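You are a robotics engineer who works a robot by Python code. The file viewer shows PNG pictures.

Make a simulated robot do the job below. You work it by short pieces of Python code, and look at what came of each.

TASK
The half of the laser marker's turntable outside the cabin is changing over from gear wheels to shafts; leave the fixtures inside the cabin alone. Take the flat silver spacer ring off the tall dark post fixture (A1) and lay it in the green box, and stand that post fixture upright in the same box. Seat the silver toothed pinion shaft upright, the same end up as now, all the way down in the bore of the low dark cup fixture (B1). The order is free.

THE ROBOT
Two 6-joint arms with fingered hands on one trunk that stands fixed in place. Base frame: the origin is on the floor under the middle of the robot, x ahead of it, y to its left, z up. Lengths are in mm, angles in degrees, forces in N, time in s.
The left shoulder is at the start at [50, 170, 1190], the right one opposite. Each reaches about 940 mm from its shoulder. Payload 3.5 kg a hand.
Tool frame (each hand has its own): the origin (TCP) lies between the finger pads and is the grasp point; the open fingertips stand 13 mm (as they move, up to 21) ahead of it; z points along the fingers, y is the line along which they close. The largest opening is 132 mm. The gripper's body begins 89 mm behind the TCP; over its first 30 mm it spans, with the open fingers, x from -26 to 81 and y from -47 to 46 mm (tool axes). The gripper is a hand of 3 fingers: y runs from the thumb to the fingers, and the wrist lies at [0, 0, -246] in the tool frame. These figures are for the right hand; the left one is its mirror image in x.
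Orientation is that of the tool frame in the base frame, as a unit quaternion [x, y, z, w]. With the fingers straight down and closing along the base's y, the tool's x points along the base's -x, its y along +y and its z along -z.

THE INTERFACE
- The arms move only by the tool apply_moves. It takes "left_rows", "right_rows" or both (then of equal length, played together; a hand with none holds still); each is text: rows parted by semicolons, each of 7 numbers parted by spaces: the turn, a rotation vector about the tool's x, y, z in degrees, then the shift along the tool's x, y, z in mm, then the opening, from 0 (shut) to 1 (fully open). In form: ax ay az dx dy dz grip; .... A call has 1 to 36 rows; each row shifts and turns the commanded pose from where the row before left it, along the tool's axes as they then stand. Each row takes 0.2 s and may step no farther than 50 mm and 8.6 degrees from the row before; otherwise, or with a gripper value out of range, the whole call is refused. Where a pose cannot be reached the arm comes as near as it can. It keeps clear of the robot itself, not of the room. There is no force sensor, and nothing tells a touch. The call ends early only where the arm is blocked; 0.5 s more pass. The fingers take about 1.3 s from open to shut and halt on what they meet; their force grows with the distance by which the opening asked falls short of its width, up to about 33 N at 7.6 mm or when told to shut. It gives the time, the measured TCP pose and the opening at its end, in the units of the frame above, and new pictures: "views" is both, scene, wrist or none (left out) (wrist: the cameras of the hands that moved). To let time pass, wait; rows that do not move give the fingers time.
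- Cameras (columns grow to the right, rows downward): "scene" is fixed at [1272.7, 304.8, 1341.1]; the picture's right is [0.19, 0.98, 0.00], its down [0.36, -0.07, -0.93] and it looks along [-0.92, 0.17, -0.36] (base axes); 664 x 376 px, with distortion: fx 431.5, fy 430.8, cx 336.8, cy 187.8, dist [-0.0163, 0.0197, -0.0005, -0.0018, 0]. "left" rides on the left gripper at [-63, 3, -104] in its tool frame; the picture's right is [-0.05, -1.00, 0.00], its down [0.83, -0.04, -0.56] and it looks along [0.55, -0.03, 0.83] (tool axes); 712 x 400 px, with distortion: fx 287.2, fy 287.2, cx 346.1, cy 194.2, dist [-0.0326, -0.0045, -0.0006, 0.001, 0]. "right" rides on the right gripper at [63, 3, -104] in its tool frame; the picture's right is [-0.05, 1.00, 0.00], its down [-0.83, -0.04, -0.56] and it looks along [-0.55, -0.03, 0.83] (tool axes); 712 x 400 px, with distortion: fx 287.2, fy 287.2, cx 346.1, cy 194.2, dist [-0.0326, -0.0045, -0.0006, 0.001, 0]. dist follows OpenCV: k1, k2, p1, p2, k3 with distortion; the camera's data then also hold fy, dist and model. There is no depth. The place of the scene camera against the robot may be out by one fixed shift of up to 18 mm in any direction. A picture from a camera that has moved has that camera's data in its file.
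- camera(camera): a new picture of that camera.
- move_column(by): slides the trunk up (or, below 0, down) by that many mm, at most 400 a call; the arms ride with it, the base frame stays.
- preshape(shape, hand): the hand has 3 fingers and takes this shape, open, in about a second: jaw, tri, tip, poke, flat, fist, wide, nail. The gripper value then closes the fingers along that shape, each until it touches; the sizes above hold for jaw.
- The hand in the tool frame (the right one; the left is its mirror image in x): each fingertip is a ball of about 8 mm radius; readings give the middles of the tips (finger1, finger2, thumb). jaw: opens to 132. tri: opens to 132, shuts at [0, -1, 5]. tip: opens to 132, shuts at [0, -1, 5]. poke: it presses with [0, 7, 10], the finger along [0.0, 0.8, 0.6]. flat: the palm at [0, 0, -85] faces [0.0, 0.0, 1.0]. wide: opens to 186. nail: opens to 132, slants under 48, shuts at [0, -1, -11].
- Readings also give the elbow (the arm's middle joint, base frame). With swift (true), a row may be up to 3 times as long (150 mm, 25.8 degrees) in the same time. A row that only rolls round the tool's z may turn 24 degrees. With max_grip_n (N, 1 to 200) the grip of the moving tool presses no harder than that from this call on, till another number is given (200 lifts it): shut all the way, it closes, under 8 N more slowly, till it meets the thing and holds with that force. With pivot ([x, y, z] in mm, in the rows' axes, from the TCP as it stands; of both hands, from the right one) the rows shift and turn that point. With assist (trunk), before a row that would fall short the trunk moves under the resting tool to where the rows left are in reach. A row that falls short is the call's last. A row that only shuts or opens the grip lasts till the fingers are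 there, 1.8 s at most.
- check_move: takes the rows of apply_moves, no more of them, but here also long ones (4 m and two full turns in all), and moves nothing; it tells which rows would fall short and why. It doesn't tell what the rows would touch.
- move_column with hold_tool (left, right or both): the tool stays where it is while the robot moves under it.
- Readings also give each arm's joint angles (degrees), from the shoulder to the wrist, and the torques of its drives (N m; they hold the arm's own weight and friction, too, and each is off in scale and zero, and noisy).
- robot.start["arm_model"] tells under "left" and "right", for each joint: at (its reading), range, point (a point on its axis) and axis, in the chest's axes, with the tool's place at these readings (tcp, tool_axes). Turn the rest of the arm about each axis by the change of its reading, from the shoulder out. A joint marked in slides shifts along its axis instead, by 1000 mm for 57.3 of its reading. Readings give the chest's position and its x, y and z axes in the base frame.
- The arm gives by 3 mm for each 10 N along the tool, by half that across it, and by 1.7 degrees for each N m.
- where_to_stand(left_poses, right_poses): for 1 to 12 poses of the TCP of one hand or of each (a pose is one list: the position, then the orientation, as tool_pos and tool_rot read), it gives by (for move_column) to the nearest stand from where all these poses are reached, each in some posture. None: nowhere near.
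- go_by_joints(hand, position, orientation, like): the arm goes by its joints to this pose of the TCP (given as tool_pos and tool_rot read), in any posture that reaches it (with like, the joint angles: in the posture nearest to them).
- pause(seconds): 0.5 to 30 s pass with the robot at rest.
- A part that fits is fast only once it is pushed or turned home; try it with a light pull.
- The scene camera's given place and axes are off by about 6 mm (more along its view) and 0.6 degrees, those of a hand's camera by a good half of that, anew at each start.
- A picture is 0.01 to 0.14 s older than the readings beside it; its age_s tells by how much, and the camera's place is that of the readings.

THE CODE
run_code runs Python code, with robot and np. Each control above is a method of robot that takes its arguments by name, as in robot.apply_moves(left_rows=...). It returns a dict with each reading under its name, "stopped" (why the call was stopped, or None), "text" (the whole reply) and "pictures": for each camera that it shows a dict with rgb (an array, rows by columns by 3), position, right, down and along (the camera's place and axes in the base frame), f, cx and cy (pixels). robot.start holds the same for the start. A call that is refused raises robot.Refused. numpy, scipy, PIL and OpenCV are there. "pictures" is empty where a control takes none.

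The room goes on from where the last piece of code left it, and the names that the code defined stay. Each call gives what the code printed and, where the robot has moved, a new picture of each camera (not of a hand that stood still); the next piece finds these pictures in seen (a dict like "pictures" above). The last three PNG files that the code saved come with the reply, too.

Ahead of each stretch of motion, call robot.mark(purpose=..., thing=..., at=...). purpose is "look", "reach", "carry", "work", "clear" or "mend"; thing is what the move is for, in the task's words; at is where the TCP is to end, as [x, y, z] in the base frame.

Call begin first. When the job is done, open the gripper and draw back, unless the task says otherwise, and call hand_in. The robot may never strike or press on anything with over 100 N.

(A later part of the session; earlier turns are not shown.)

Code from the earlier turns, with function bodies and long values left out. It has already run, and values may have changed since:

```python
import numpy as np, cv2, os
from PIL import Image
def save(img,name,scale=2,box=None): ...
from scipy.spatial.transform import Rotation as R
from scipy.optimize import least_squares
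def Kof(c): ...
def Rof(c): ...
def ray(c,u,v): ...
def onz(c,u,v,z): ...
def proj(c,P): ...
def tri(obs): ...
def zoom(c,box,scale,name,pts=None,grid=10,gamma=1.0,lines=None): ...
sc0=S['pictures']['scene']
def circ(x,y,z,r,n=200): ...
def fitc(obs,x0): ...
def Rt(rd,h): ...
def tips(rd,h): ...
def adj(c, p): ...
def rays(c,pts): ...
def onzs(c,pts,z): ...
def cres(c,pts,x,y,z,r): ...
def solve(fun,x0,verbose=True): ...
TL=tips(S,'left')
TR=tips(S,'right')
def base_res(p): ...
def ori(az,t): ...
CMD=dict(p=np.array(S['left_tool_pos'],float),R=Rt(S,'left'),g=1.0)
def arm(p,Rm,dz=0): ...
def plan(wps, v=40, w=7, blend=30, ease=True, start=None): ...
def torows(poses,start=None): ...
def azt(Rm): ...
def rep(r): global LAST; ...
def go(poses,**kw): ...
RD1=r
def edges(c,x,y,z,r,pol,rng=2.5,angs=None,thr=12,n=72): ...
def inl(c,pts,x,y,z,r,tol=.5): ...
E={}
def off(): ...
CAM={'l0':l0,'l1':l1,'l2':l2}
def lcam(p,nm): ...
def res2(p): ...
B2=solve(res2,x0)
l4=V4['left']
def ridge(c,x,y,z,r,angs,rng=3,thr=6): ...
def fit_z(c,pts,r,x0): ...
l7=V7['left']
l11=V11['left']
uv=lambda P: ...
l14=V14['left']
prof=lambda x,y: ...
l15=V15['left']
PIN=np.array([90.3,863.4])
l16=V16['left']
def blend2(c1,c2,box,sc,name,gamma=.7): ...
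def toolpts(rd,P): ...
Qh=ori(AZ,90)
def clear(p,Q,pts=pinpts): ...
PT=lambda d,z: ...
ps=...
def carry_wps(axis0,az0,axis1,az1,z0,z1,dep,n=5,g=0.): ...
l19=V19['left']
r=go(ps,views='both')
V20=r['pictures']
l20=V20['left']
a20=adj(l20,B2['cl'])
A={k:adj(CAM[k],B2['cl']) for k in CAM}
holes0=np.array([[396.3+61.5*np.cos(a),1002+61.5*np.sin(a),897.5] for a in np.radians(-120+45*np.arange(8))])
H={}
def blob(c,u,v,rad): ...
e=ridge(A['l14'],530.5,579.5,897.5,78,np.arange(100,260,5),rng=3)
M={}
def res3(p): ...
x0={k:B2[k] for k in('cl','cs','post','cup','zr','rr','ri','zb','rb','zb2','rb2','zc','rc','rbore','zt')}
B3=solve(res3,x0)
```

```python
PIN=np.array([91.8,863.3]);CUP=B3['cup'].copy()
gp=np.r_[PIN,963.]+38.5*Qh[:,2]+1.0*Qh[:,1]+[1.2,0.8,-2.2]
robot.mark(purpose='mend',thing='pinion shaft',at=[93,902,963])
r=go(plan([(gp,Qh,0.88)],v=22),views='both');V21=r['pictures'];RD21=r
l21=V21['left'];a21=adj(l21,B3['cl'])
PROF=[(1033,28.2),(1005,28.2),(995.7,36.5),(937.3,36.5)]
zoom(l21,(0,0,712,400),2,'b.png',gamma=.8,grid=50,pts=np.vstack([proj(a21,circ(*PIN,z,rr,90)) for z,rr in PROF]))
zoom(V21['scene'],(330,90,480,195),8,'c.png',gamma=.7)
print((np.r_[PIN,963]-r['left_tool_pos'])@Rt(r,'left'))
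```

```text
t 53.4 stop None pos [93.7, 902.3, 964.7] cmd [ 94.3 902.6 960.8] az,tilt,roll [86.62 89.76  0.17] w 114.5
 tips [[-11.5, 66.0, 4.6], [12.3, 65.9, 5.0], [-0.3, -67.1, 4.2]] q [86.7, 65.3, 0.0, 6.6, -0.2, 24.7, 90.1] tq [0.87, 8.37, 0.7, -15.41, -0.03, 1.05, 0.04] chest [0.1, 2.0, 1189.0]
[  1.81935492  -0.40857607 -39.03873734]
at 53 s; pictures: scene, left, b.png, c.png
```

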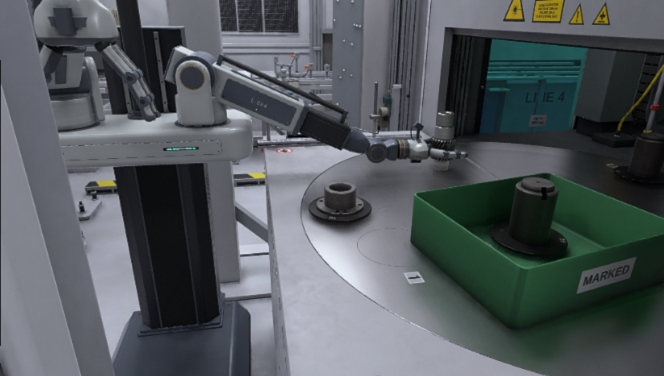

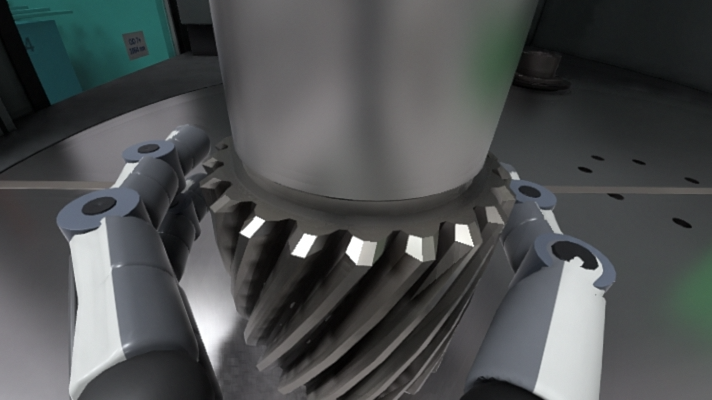

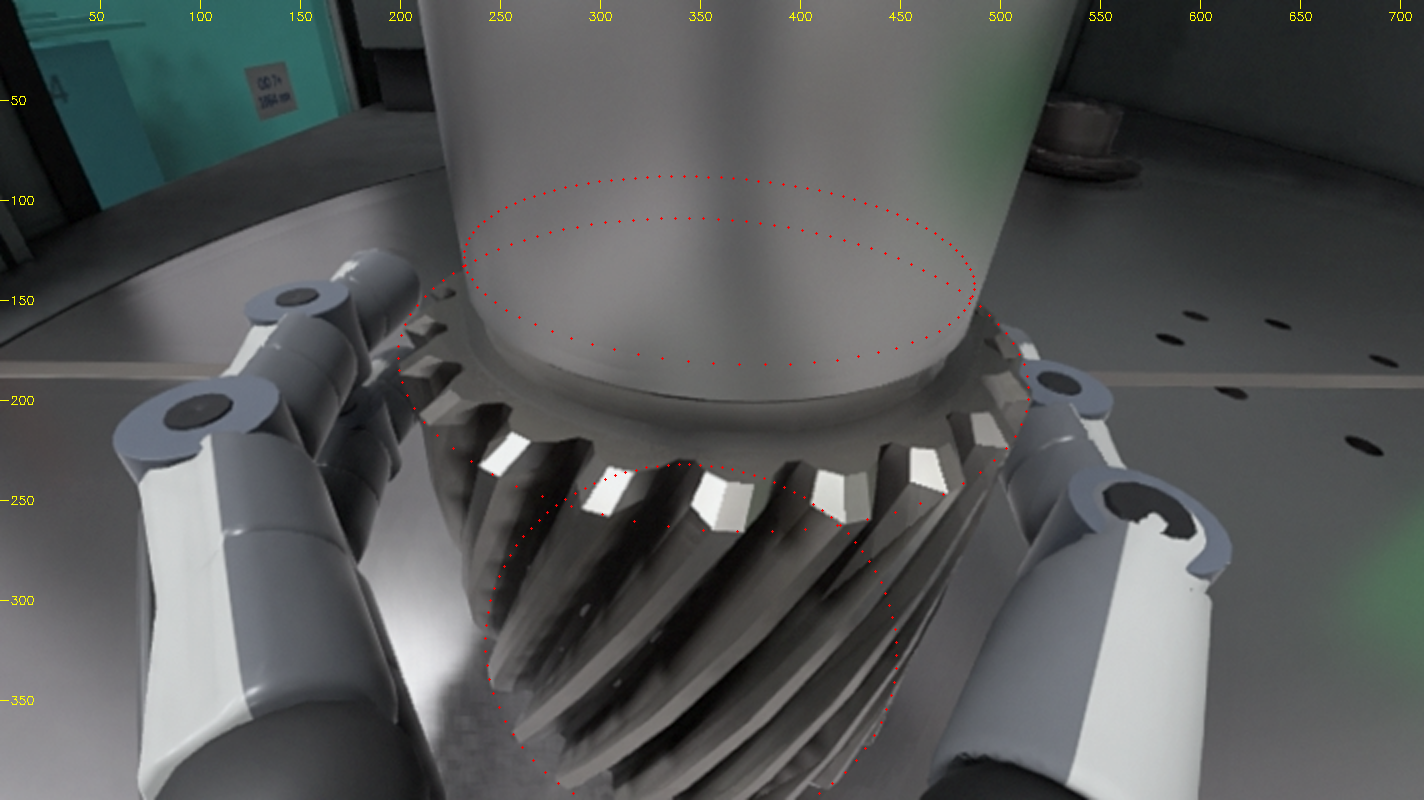

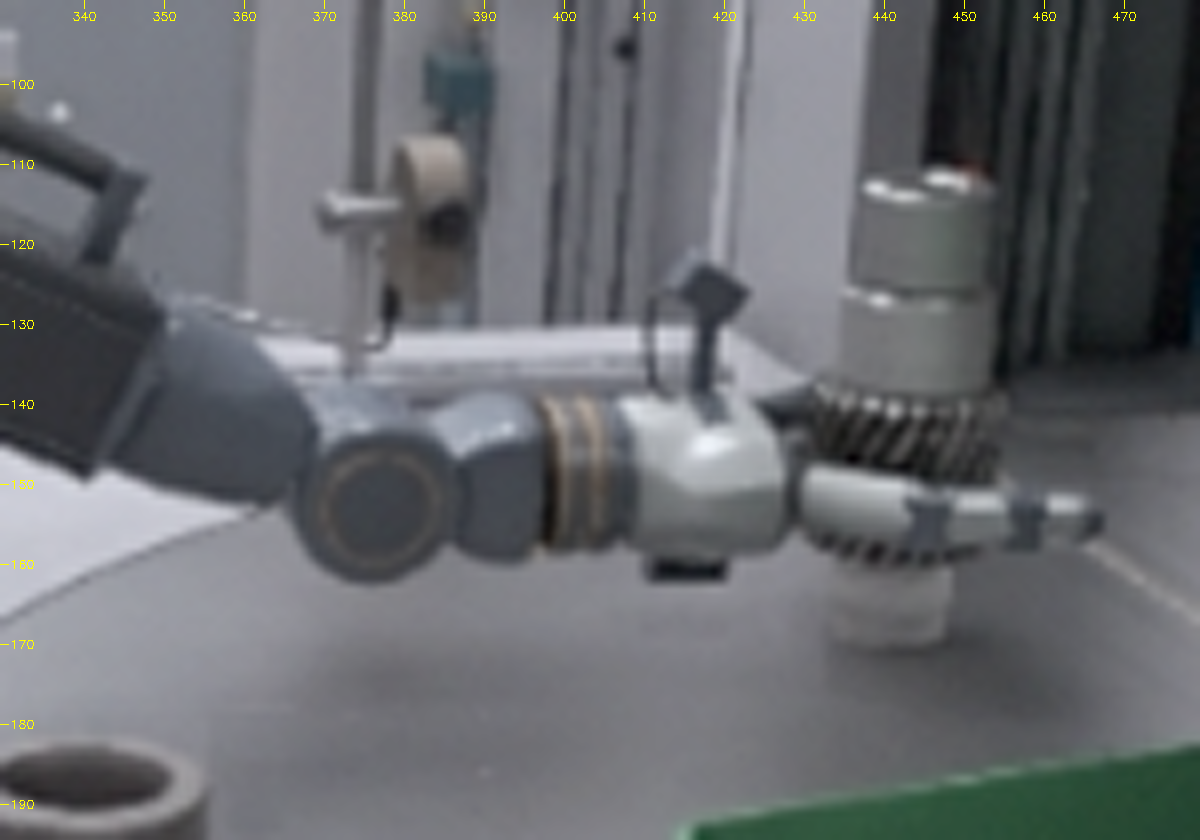

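```python
r=go([(CMD['p'],Qh,0.0)],max_grip_n=200,views='both');V22=r['pictures'];RD22=r
l22=V22['left'];a22=adj(l22,B3['cl'])
zoom(l22,(0,0,712,400),2,'b.png',gamma=.8,grid=50,pts=np.vstack([proj(a22,circ(*PIN,z,rr,90)) for z,rr in PROF]))
blend2(l21,l22,(0,0,712,400),2,'a.png')
zoom(V22['scene'],(330,90,480,195),8,'c.png',gamma=.7)
```

```text
t 57.9 stop None pos [94.1, 904.9, 964.6] cmd [ 94.3 902.6 960.8] az,tilt,roll [86.67 89.84  0.11] w 32.9
 tips [[-11.6, 11.0, 1.7], [12.2, 12.0, 1.8], [-0.1, -27.0, 2.3]] q [86.6, 65.4, 0.0, 6.7, 0.2, 24.6, 89.7] tq [0.72, 7.35, 0.64, -22.01, -0.12, 1.09, 0.0] chest [0.1, 2.6, 1188.9]
at 58 s; pictures: scene, left, b.png, a.png, c.png
```

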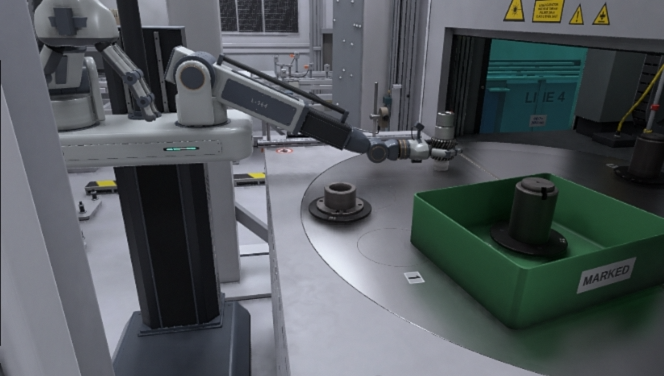

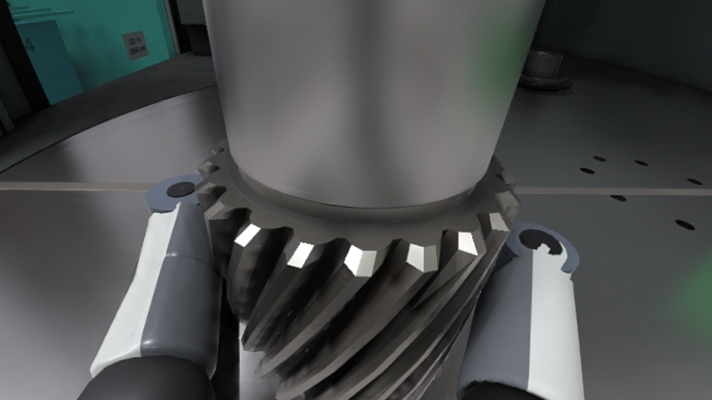

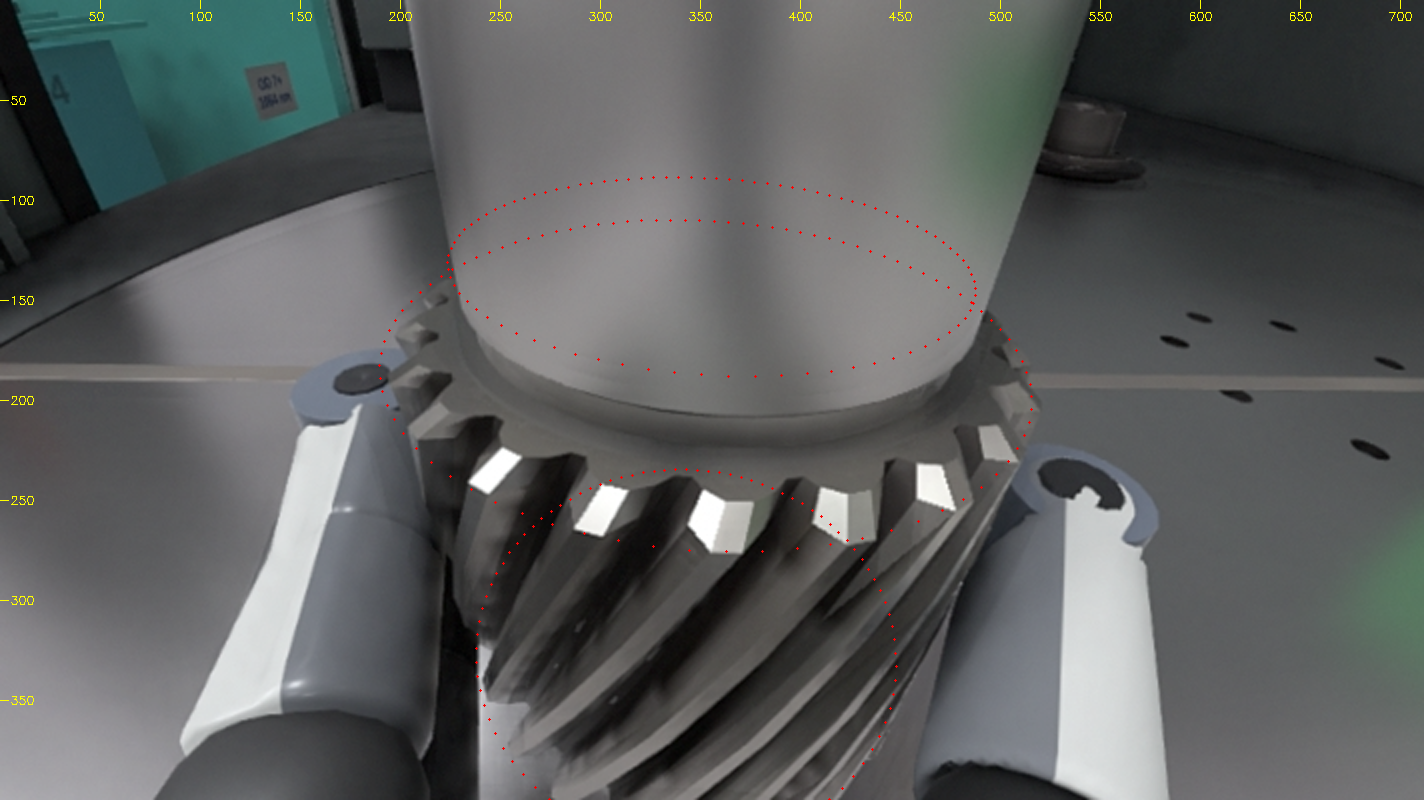

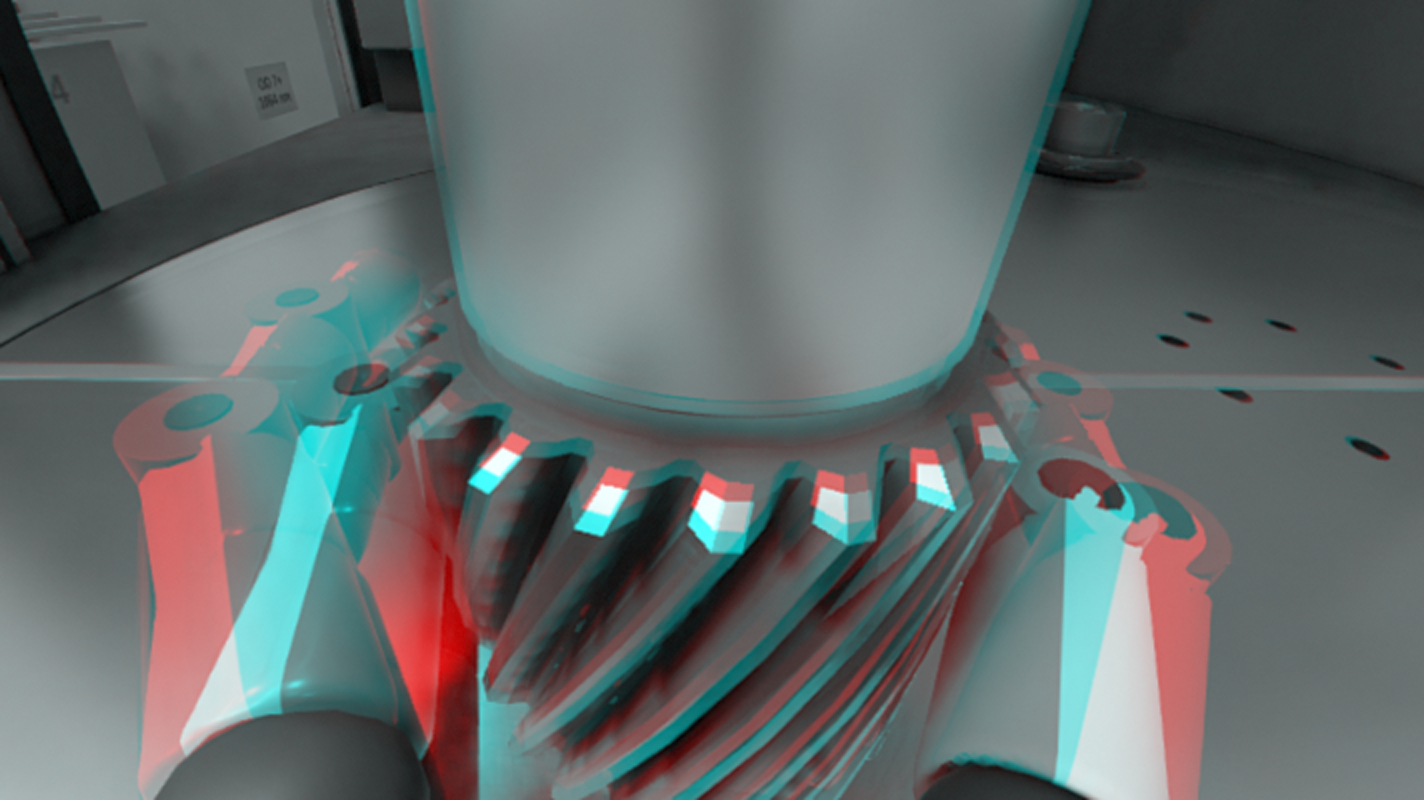

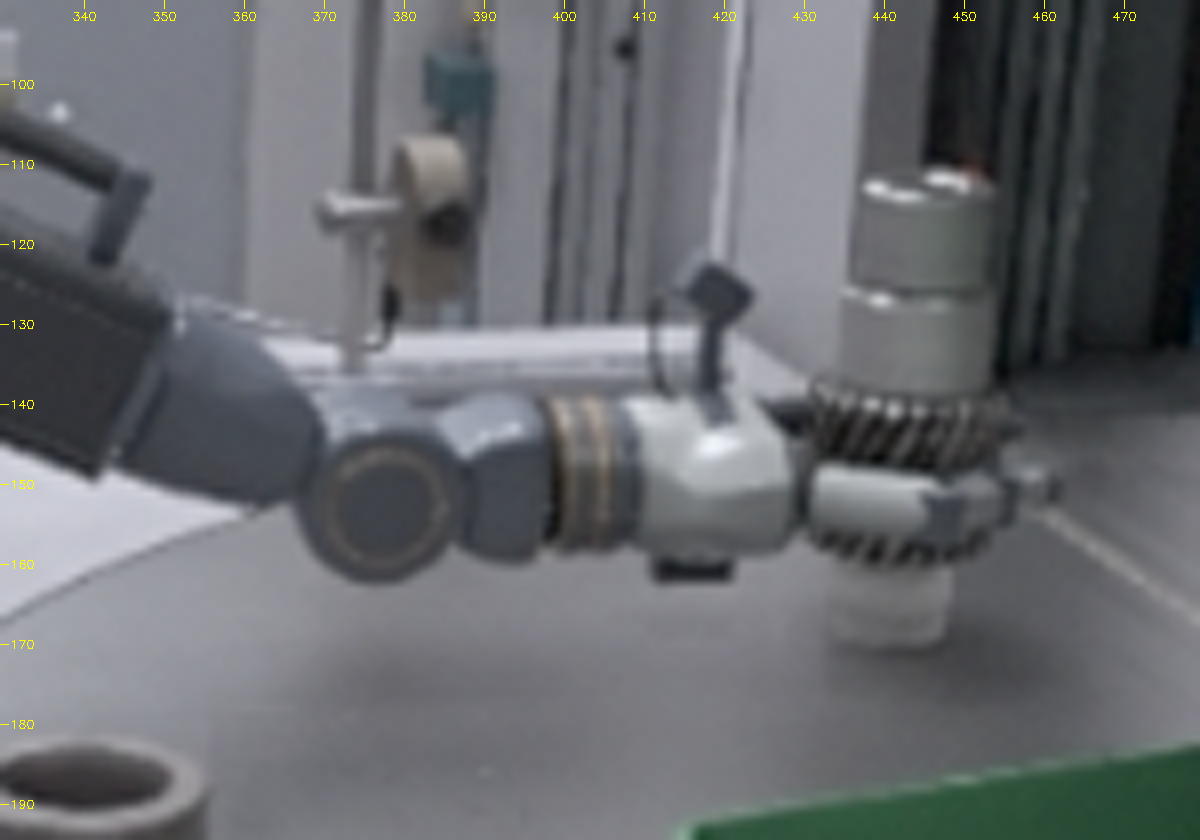

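```python
robot.mark(purpose='carry',thing='pinion shaft',at=[332,534,990])
p0=CMD['p'].copy()
r=go([(p0+d,Qh,0.) for d in([0,0.5,2],[0,1,6],[0,1,11],[0,1,14])],views='both');V23=r['pictures'];RD23=r
l23=V23['left']
blend2(l22,l23,(0,0,712,400),2,'a.png')
blend2(V22['scene'],V23['scene'],(330,90,480,195),8,'c.png')
```

```text
t 59.2 stop None pos [94.4, 902.8, 971.8] cmd [ 94.3 903.6 974.8] az,tilt,roll [86.85 88.78  0.2 ] w 31.3
 tips [[-12.1, 6.0, -0.7], [12.9, 7.6, 0.2], [0.0, -23.9, 0.8]] q [86.6, 65.6, 0.0, 6.5, 0.1, 25.8, 89.8] tq [1.29, 20.33, 0.33, -29.2, -0.02, 5.99, 0.08] chest [0.9, 3.5, 1188.6]
at 59 s; pictures: scene, left, a.png, c.png
```

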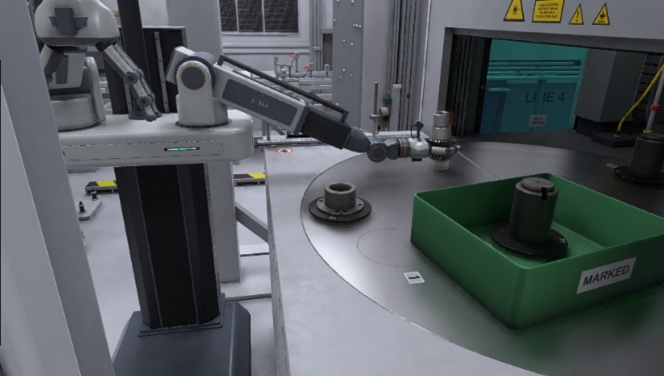

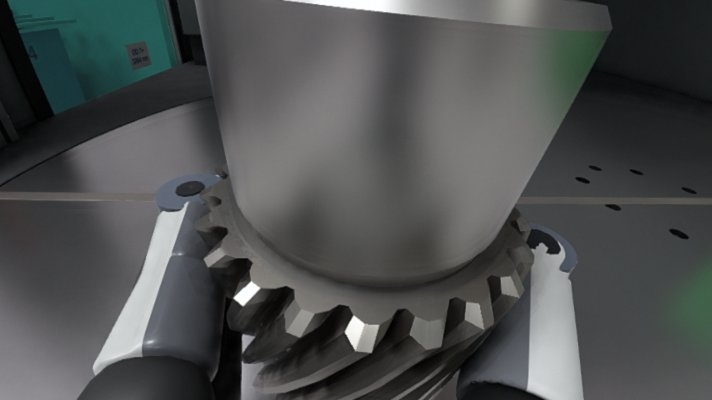

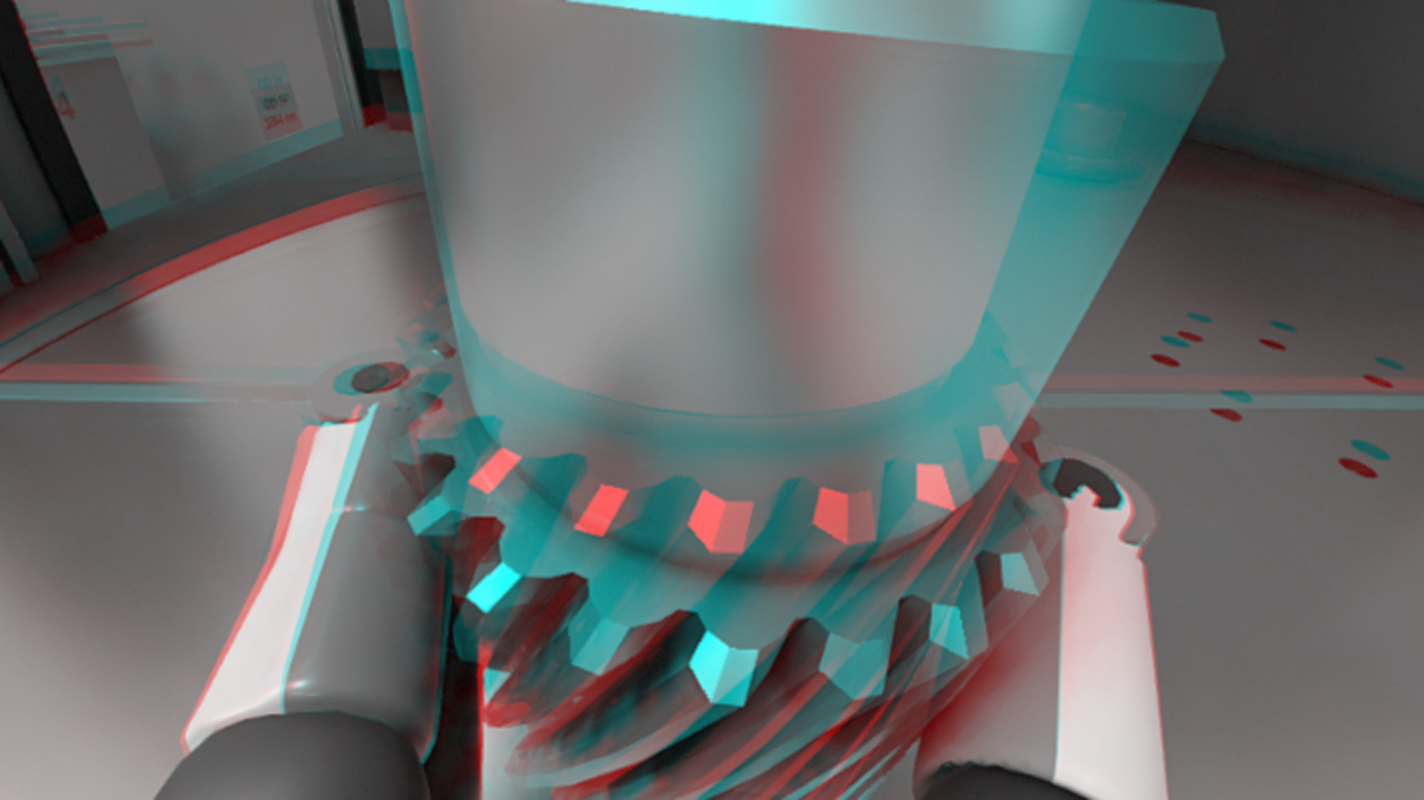

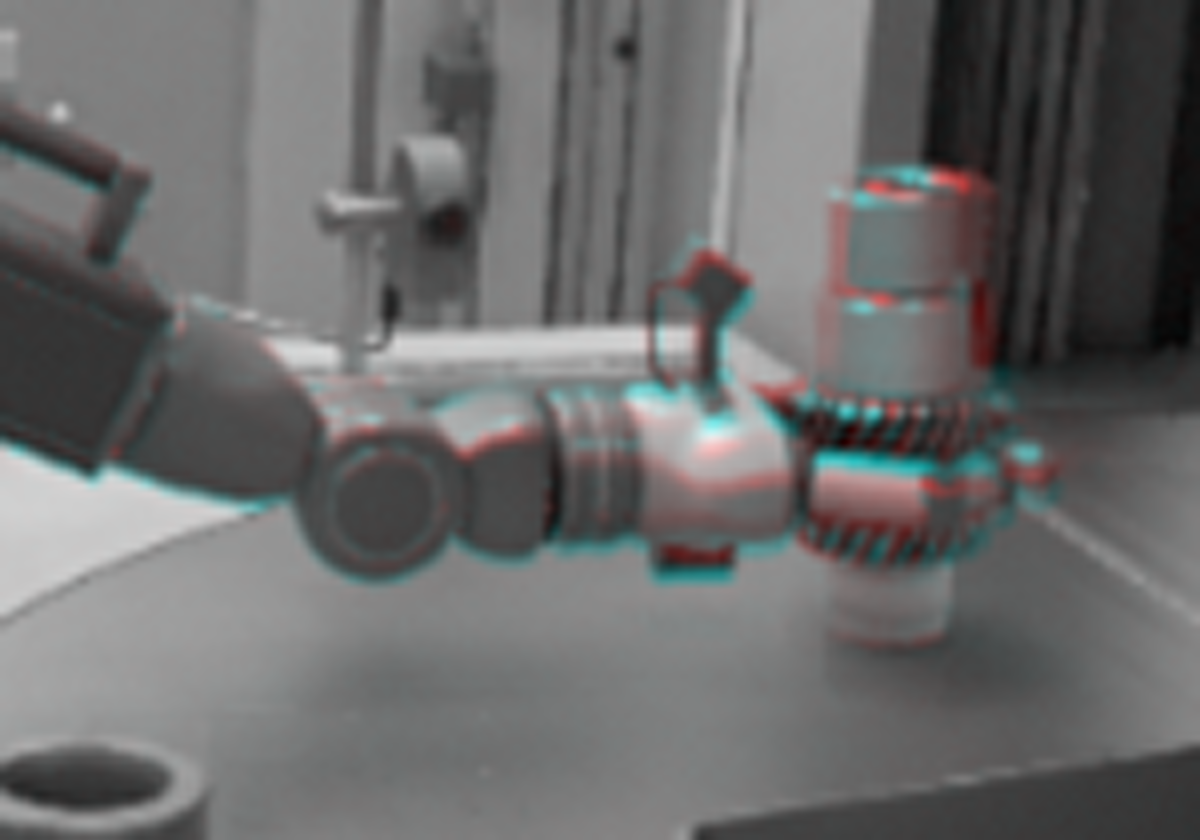

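```python
zoom(l23,(170,0,630,400),3,'a.png',gamma=.8,grid=20)
zoom(l21,(170,0,630,400),3,'b.png',gamma=.8,grid=20)
a=V22['scene']['rgb'][100:185,415:475];b=V23['scene']['rgb'][100:185,415:475]
Image.fromarray(cv2.resize((255*(np.hstack([a,b])/255)**.7).astype(np.uint8),None,fx=11,fy=11,interpolation=cv2.INTER_CUBIC)).save('c.png')
print(Rt(RD23,'left'))
```

```text
[[-0.00242132 -0.9984828   0.05501121]
 [ 0.02107476  0.0549482   0.99826677]
 [-0.99977497  0.00357647  0.02090974]]
at 59 s; pictures: a.png, b.png, c.png
```

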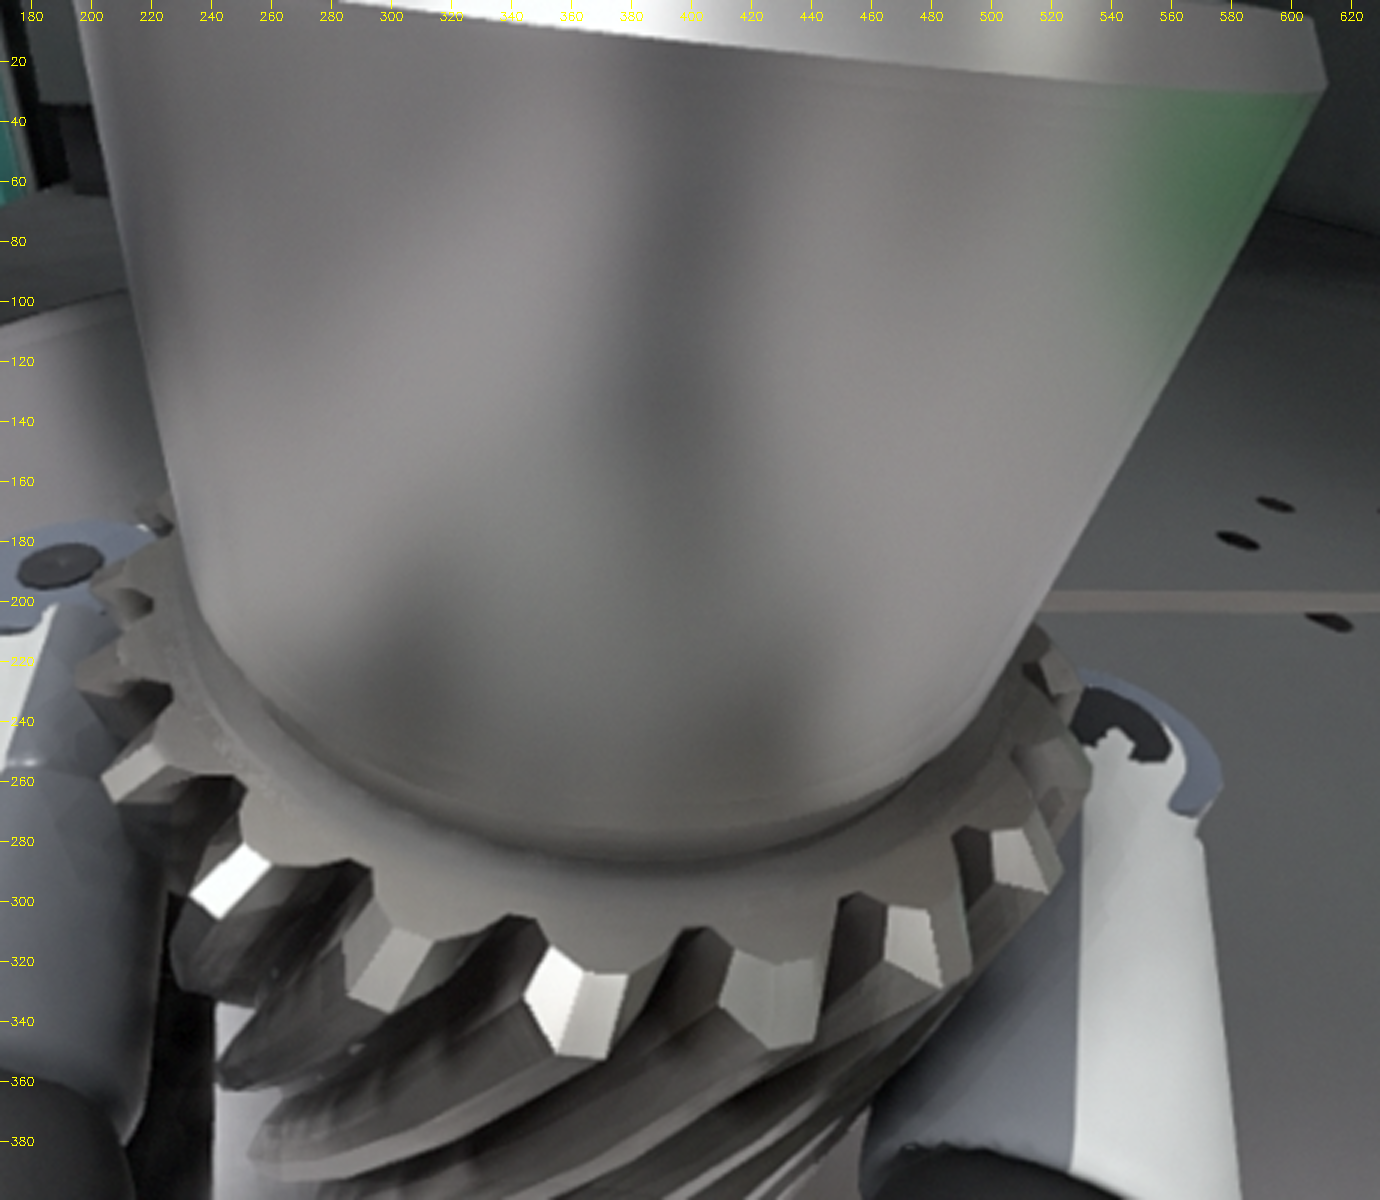

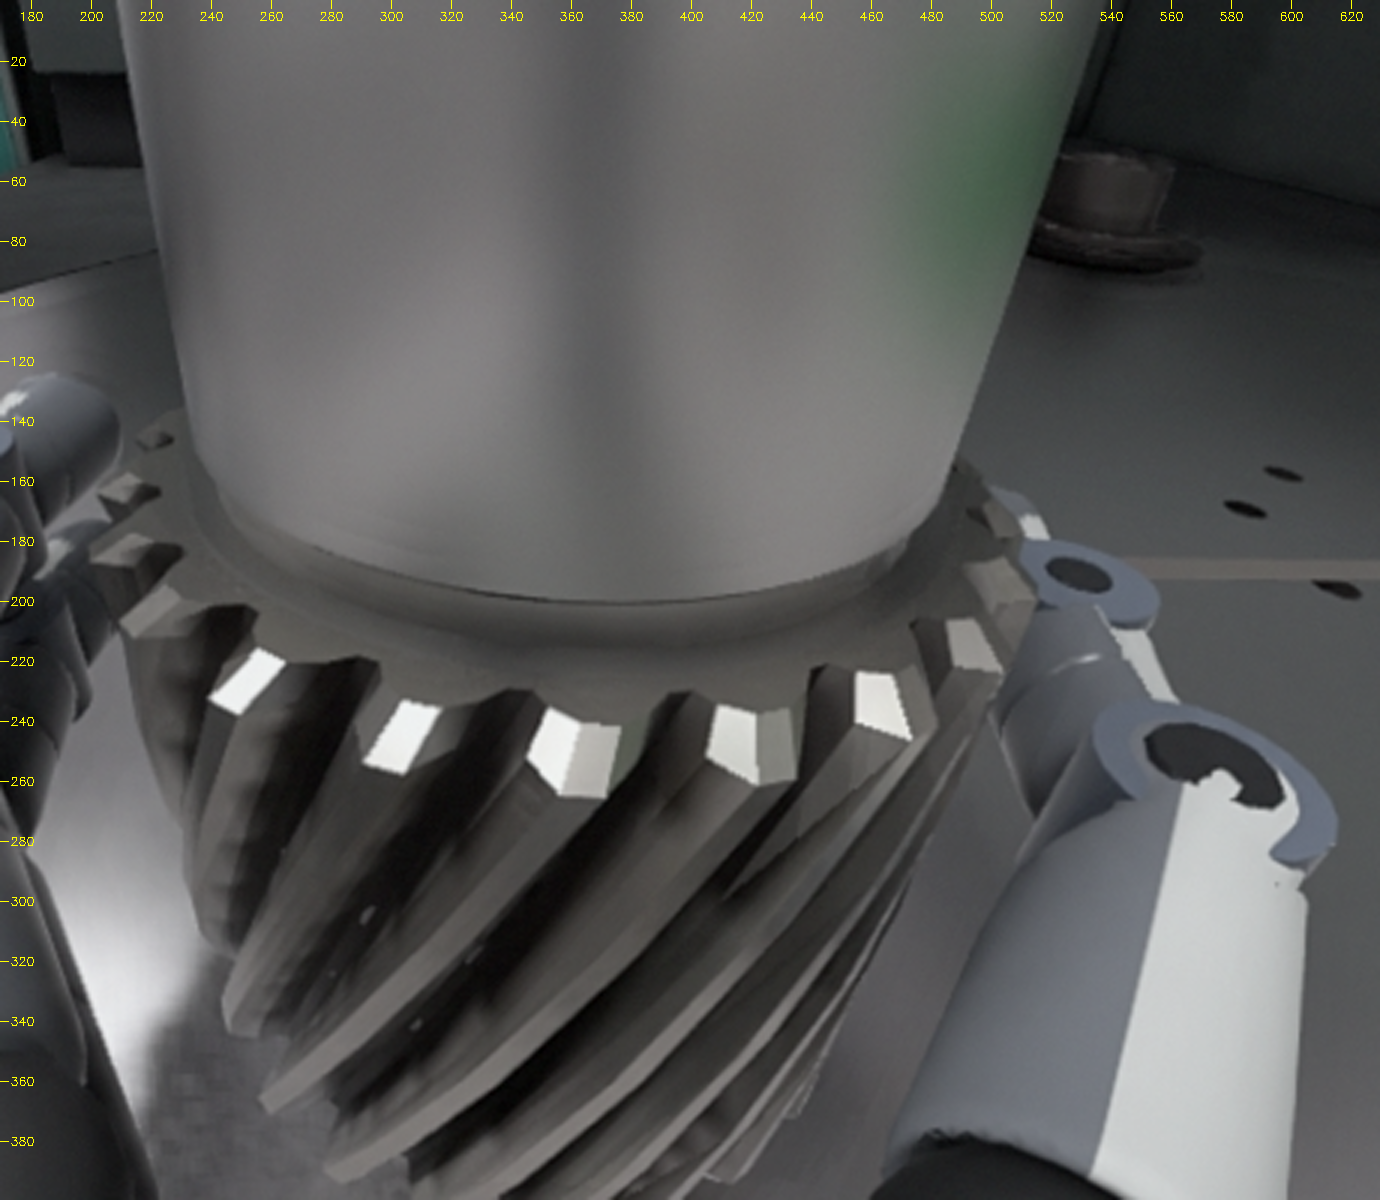

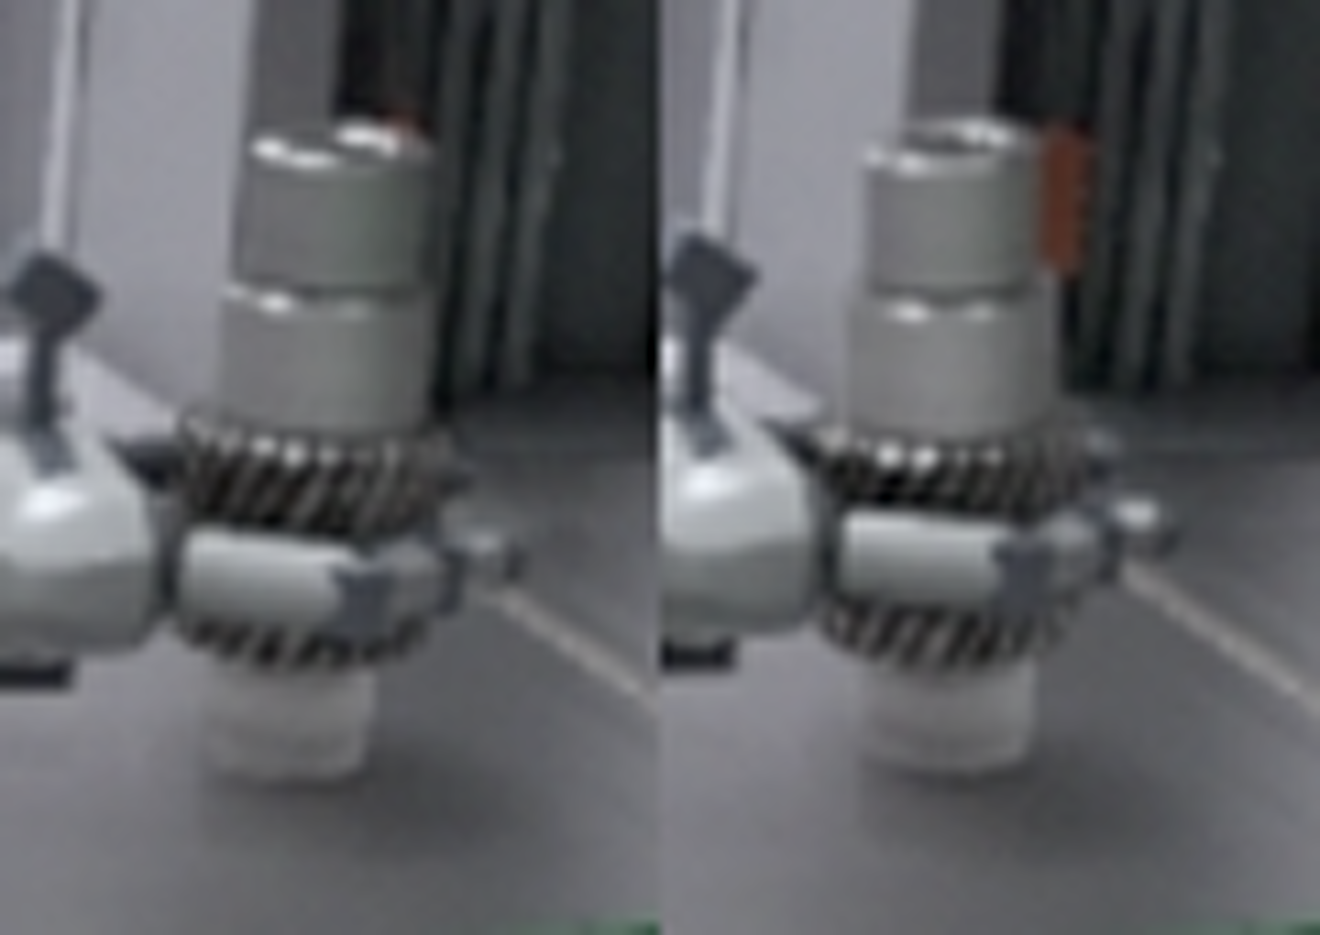

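```python
def oncyl(c,uv,ax,r):
    out=[]
    for d in rays(c,uv):
        o=np.array(c['position']);q=o[:2]-ax;a=d[:2]@d[:2];b=2*q@d[:2];cc=q@q-r*r
        t=(-b-np.sqrt(max(b*b-4*a*cc,0)))/(2*a);out.append(o+t*d)
    return np.array(out)
uv21=[(214,212),(248,237.5),(304,257.5),(291,254),(371.5,265.5),(357,265),(434.5,259),(422.5,261),(473,246),(503.5,224)]
uv23=[(208,267),(243,306),(299,337),(285.5,331),(371.5,352.5),(355,351.5),(440.5,346),(426,349.5),(483.5,329),(519,297)]
def sil(c,uv,o,ax):
    d=rays(c,uv);n=np.cross(d,ax);n/=np.linalg.norm(n,axis=1)[:,None];return np.abs(n@(o-np.array(c['position'])))
sil21=[(210.5,2),(220,75),(231,137),(534,2),(512,80),(489,150)]
sil23=[(194.5,2),(213,100),(231,182),(610,34),(567,115),(518,200)]
print(sil(a21,sil21,np.r_[PIN,1000],np.array([0,0,1.])))
# refine the standing pose against this view, then take the tooth corners from it
f=least_squares(lambda p:np.r_[sil(a21,sil21,np.r_[p[:2],1000],np.array([0,0,1.]))-28.2,cres(a21,uv21,p[0],p[1],p[2],36.5)*.15],[*PIN,995.7]);print(f.x,np.round(f.fun,2))
X=onzs(a21,uv21,f.x[2])-np.r_[f.x[:2],f.x[2]-96.2]   # model frame: origin at the foot's centre
print(np.round(np.hypot(X[:,0],X[:,1]),1))
def pinpose(c,uv,sl,x0=None,idx=slice(None)):
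    def rs(p):
        Rm=R.from_rotvec(p[3:]).as_matrix()
        return np.r_[((proj(c,p[:3]+X[idx]@Rm.T)-uv)*.2).ravel(),sil(c,sl,p[:3],Rm[:,2])-28.2]
    g=least_squares(rs,x0 if x0 is not None else [*PIN,899.5,0,0,0]);Rm=R.from_rotvec(g.x[3:]).as_matrix()
    print('foot',np.round(g.x[:3],1),'lean x,y deg',np.round(np.degrees(Rm[:2,2]),2),'rms',np.round(g.fun.std(),2));return g.x[:3],Rm
a23=adj(l23,B3['cl'])
pinpose(a21,uv21,sil21)
o23,R23=pinpose(a23,uv23,sil23)
T=Rt(RD23,'left');tp=np.array(RD23['left_tool_pos'])
print('in tool: foot',np.round((o23-tp)@T,1),'axis',np.round(R23[:,2]@T,3),'gear mid',np.round((o23+67*R23[:,2]-tp)@T,1))
c=robot.camera(camera='left');print(c['text'])
blend2(l23,c['pictures']['left'],(0,0,712,400),2,'a.png')
```

```text
[28.08100211 28.55060409 28.59512967 28.22004781 28.71799006 28.87235578]
[ 91.82917112 862.68678435 996.46881676] [-0.29  0.18  0.22 -0.33  0.16  0.32 -0.17 -0.02  0.04  0.01  0.08  0.07
  0.01 -0.03 -0.06 -0.16]
[36.3 36.5 36.6 36.5 36.6 36.6 36.5 36.5 36.4 36.3]
foot [ 91.8 861.7 900.1] lean x,y deg [0.02 0.51] rms 0.11
foot [ 92.4 864.3 903.6] lean x,y deg [ 1.11 -6.83] rms 0.12
in tool: foot [ 67.3  -0.3 -40. ] axis [-0.995 -0.022 -0.097] gear mid [  0.7  -1.8 -46.5]
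taken
at 59 s; pictures: a.png
```

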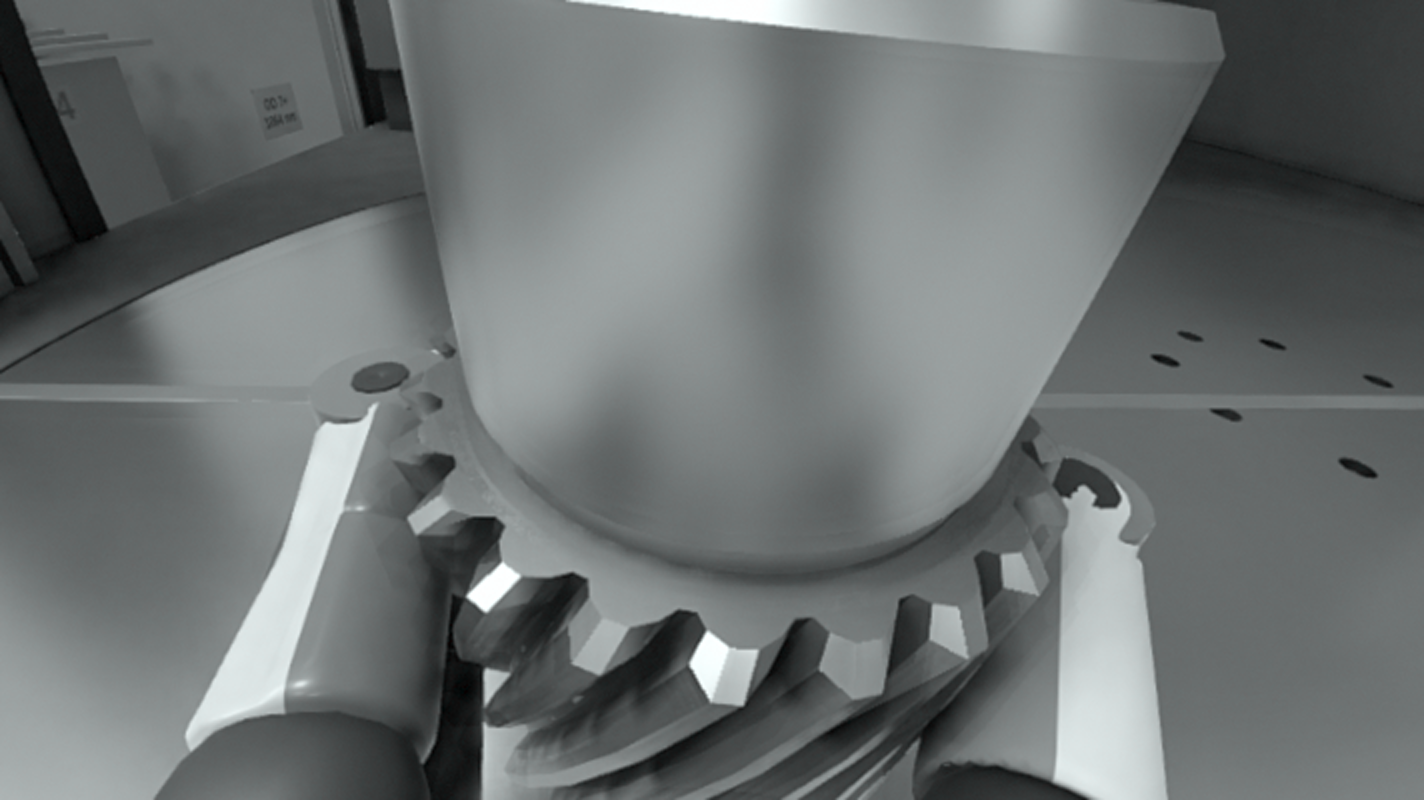

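```python
p0=CMD['p'].copy()
r=go([(p0+d,Qh,0.) for d in([0,0,2],[0,0,6],[0,0,10],[0,0,12])],views='both');V24=r['pictures'];RD24=r
l24=V24['left'];print(Rt(r,'left')[:,2])
blend2(l23,l24,(0,0,712,400),2,'a.png')
a=V23['scene']['rgb'][100:185,415:475];b=V24['scene']['rgb'][100:185,415:475]
Image.fromarray(cv2.resize((255*(np.hstack([a,b])/255)**.7).astype(np.uint8),None,fx=11,fy=11,interpolation=cv2.INTER_CUBIC)).save('c.png')
```

```text
t 61.5 stop None pos [93.8, 903.9, 989.1] cmd [ 94.3 903.6 986.8] az,tilt,roll [86.68 89.89 -0.11] w 31.1
 tips [[-12.1, 6.0, -0.7], [12.9, 7.6, 0.2], [-0.1, -23.5, 0.4]] q [86.7, 67.8, 0.0, 6.0, -0.2, 22.5, 90.4] tq [0.9, 21.56, 0.71, -28.94, -0.03, 6.21, 0.09] chest [0.8, 3.9, 1188.7]
[5.79512051e-02 9.98319415e-01 5.79512051e-05]
at 61 s; pictures: scene, left, a.png, c.png
```

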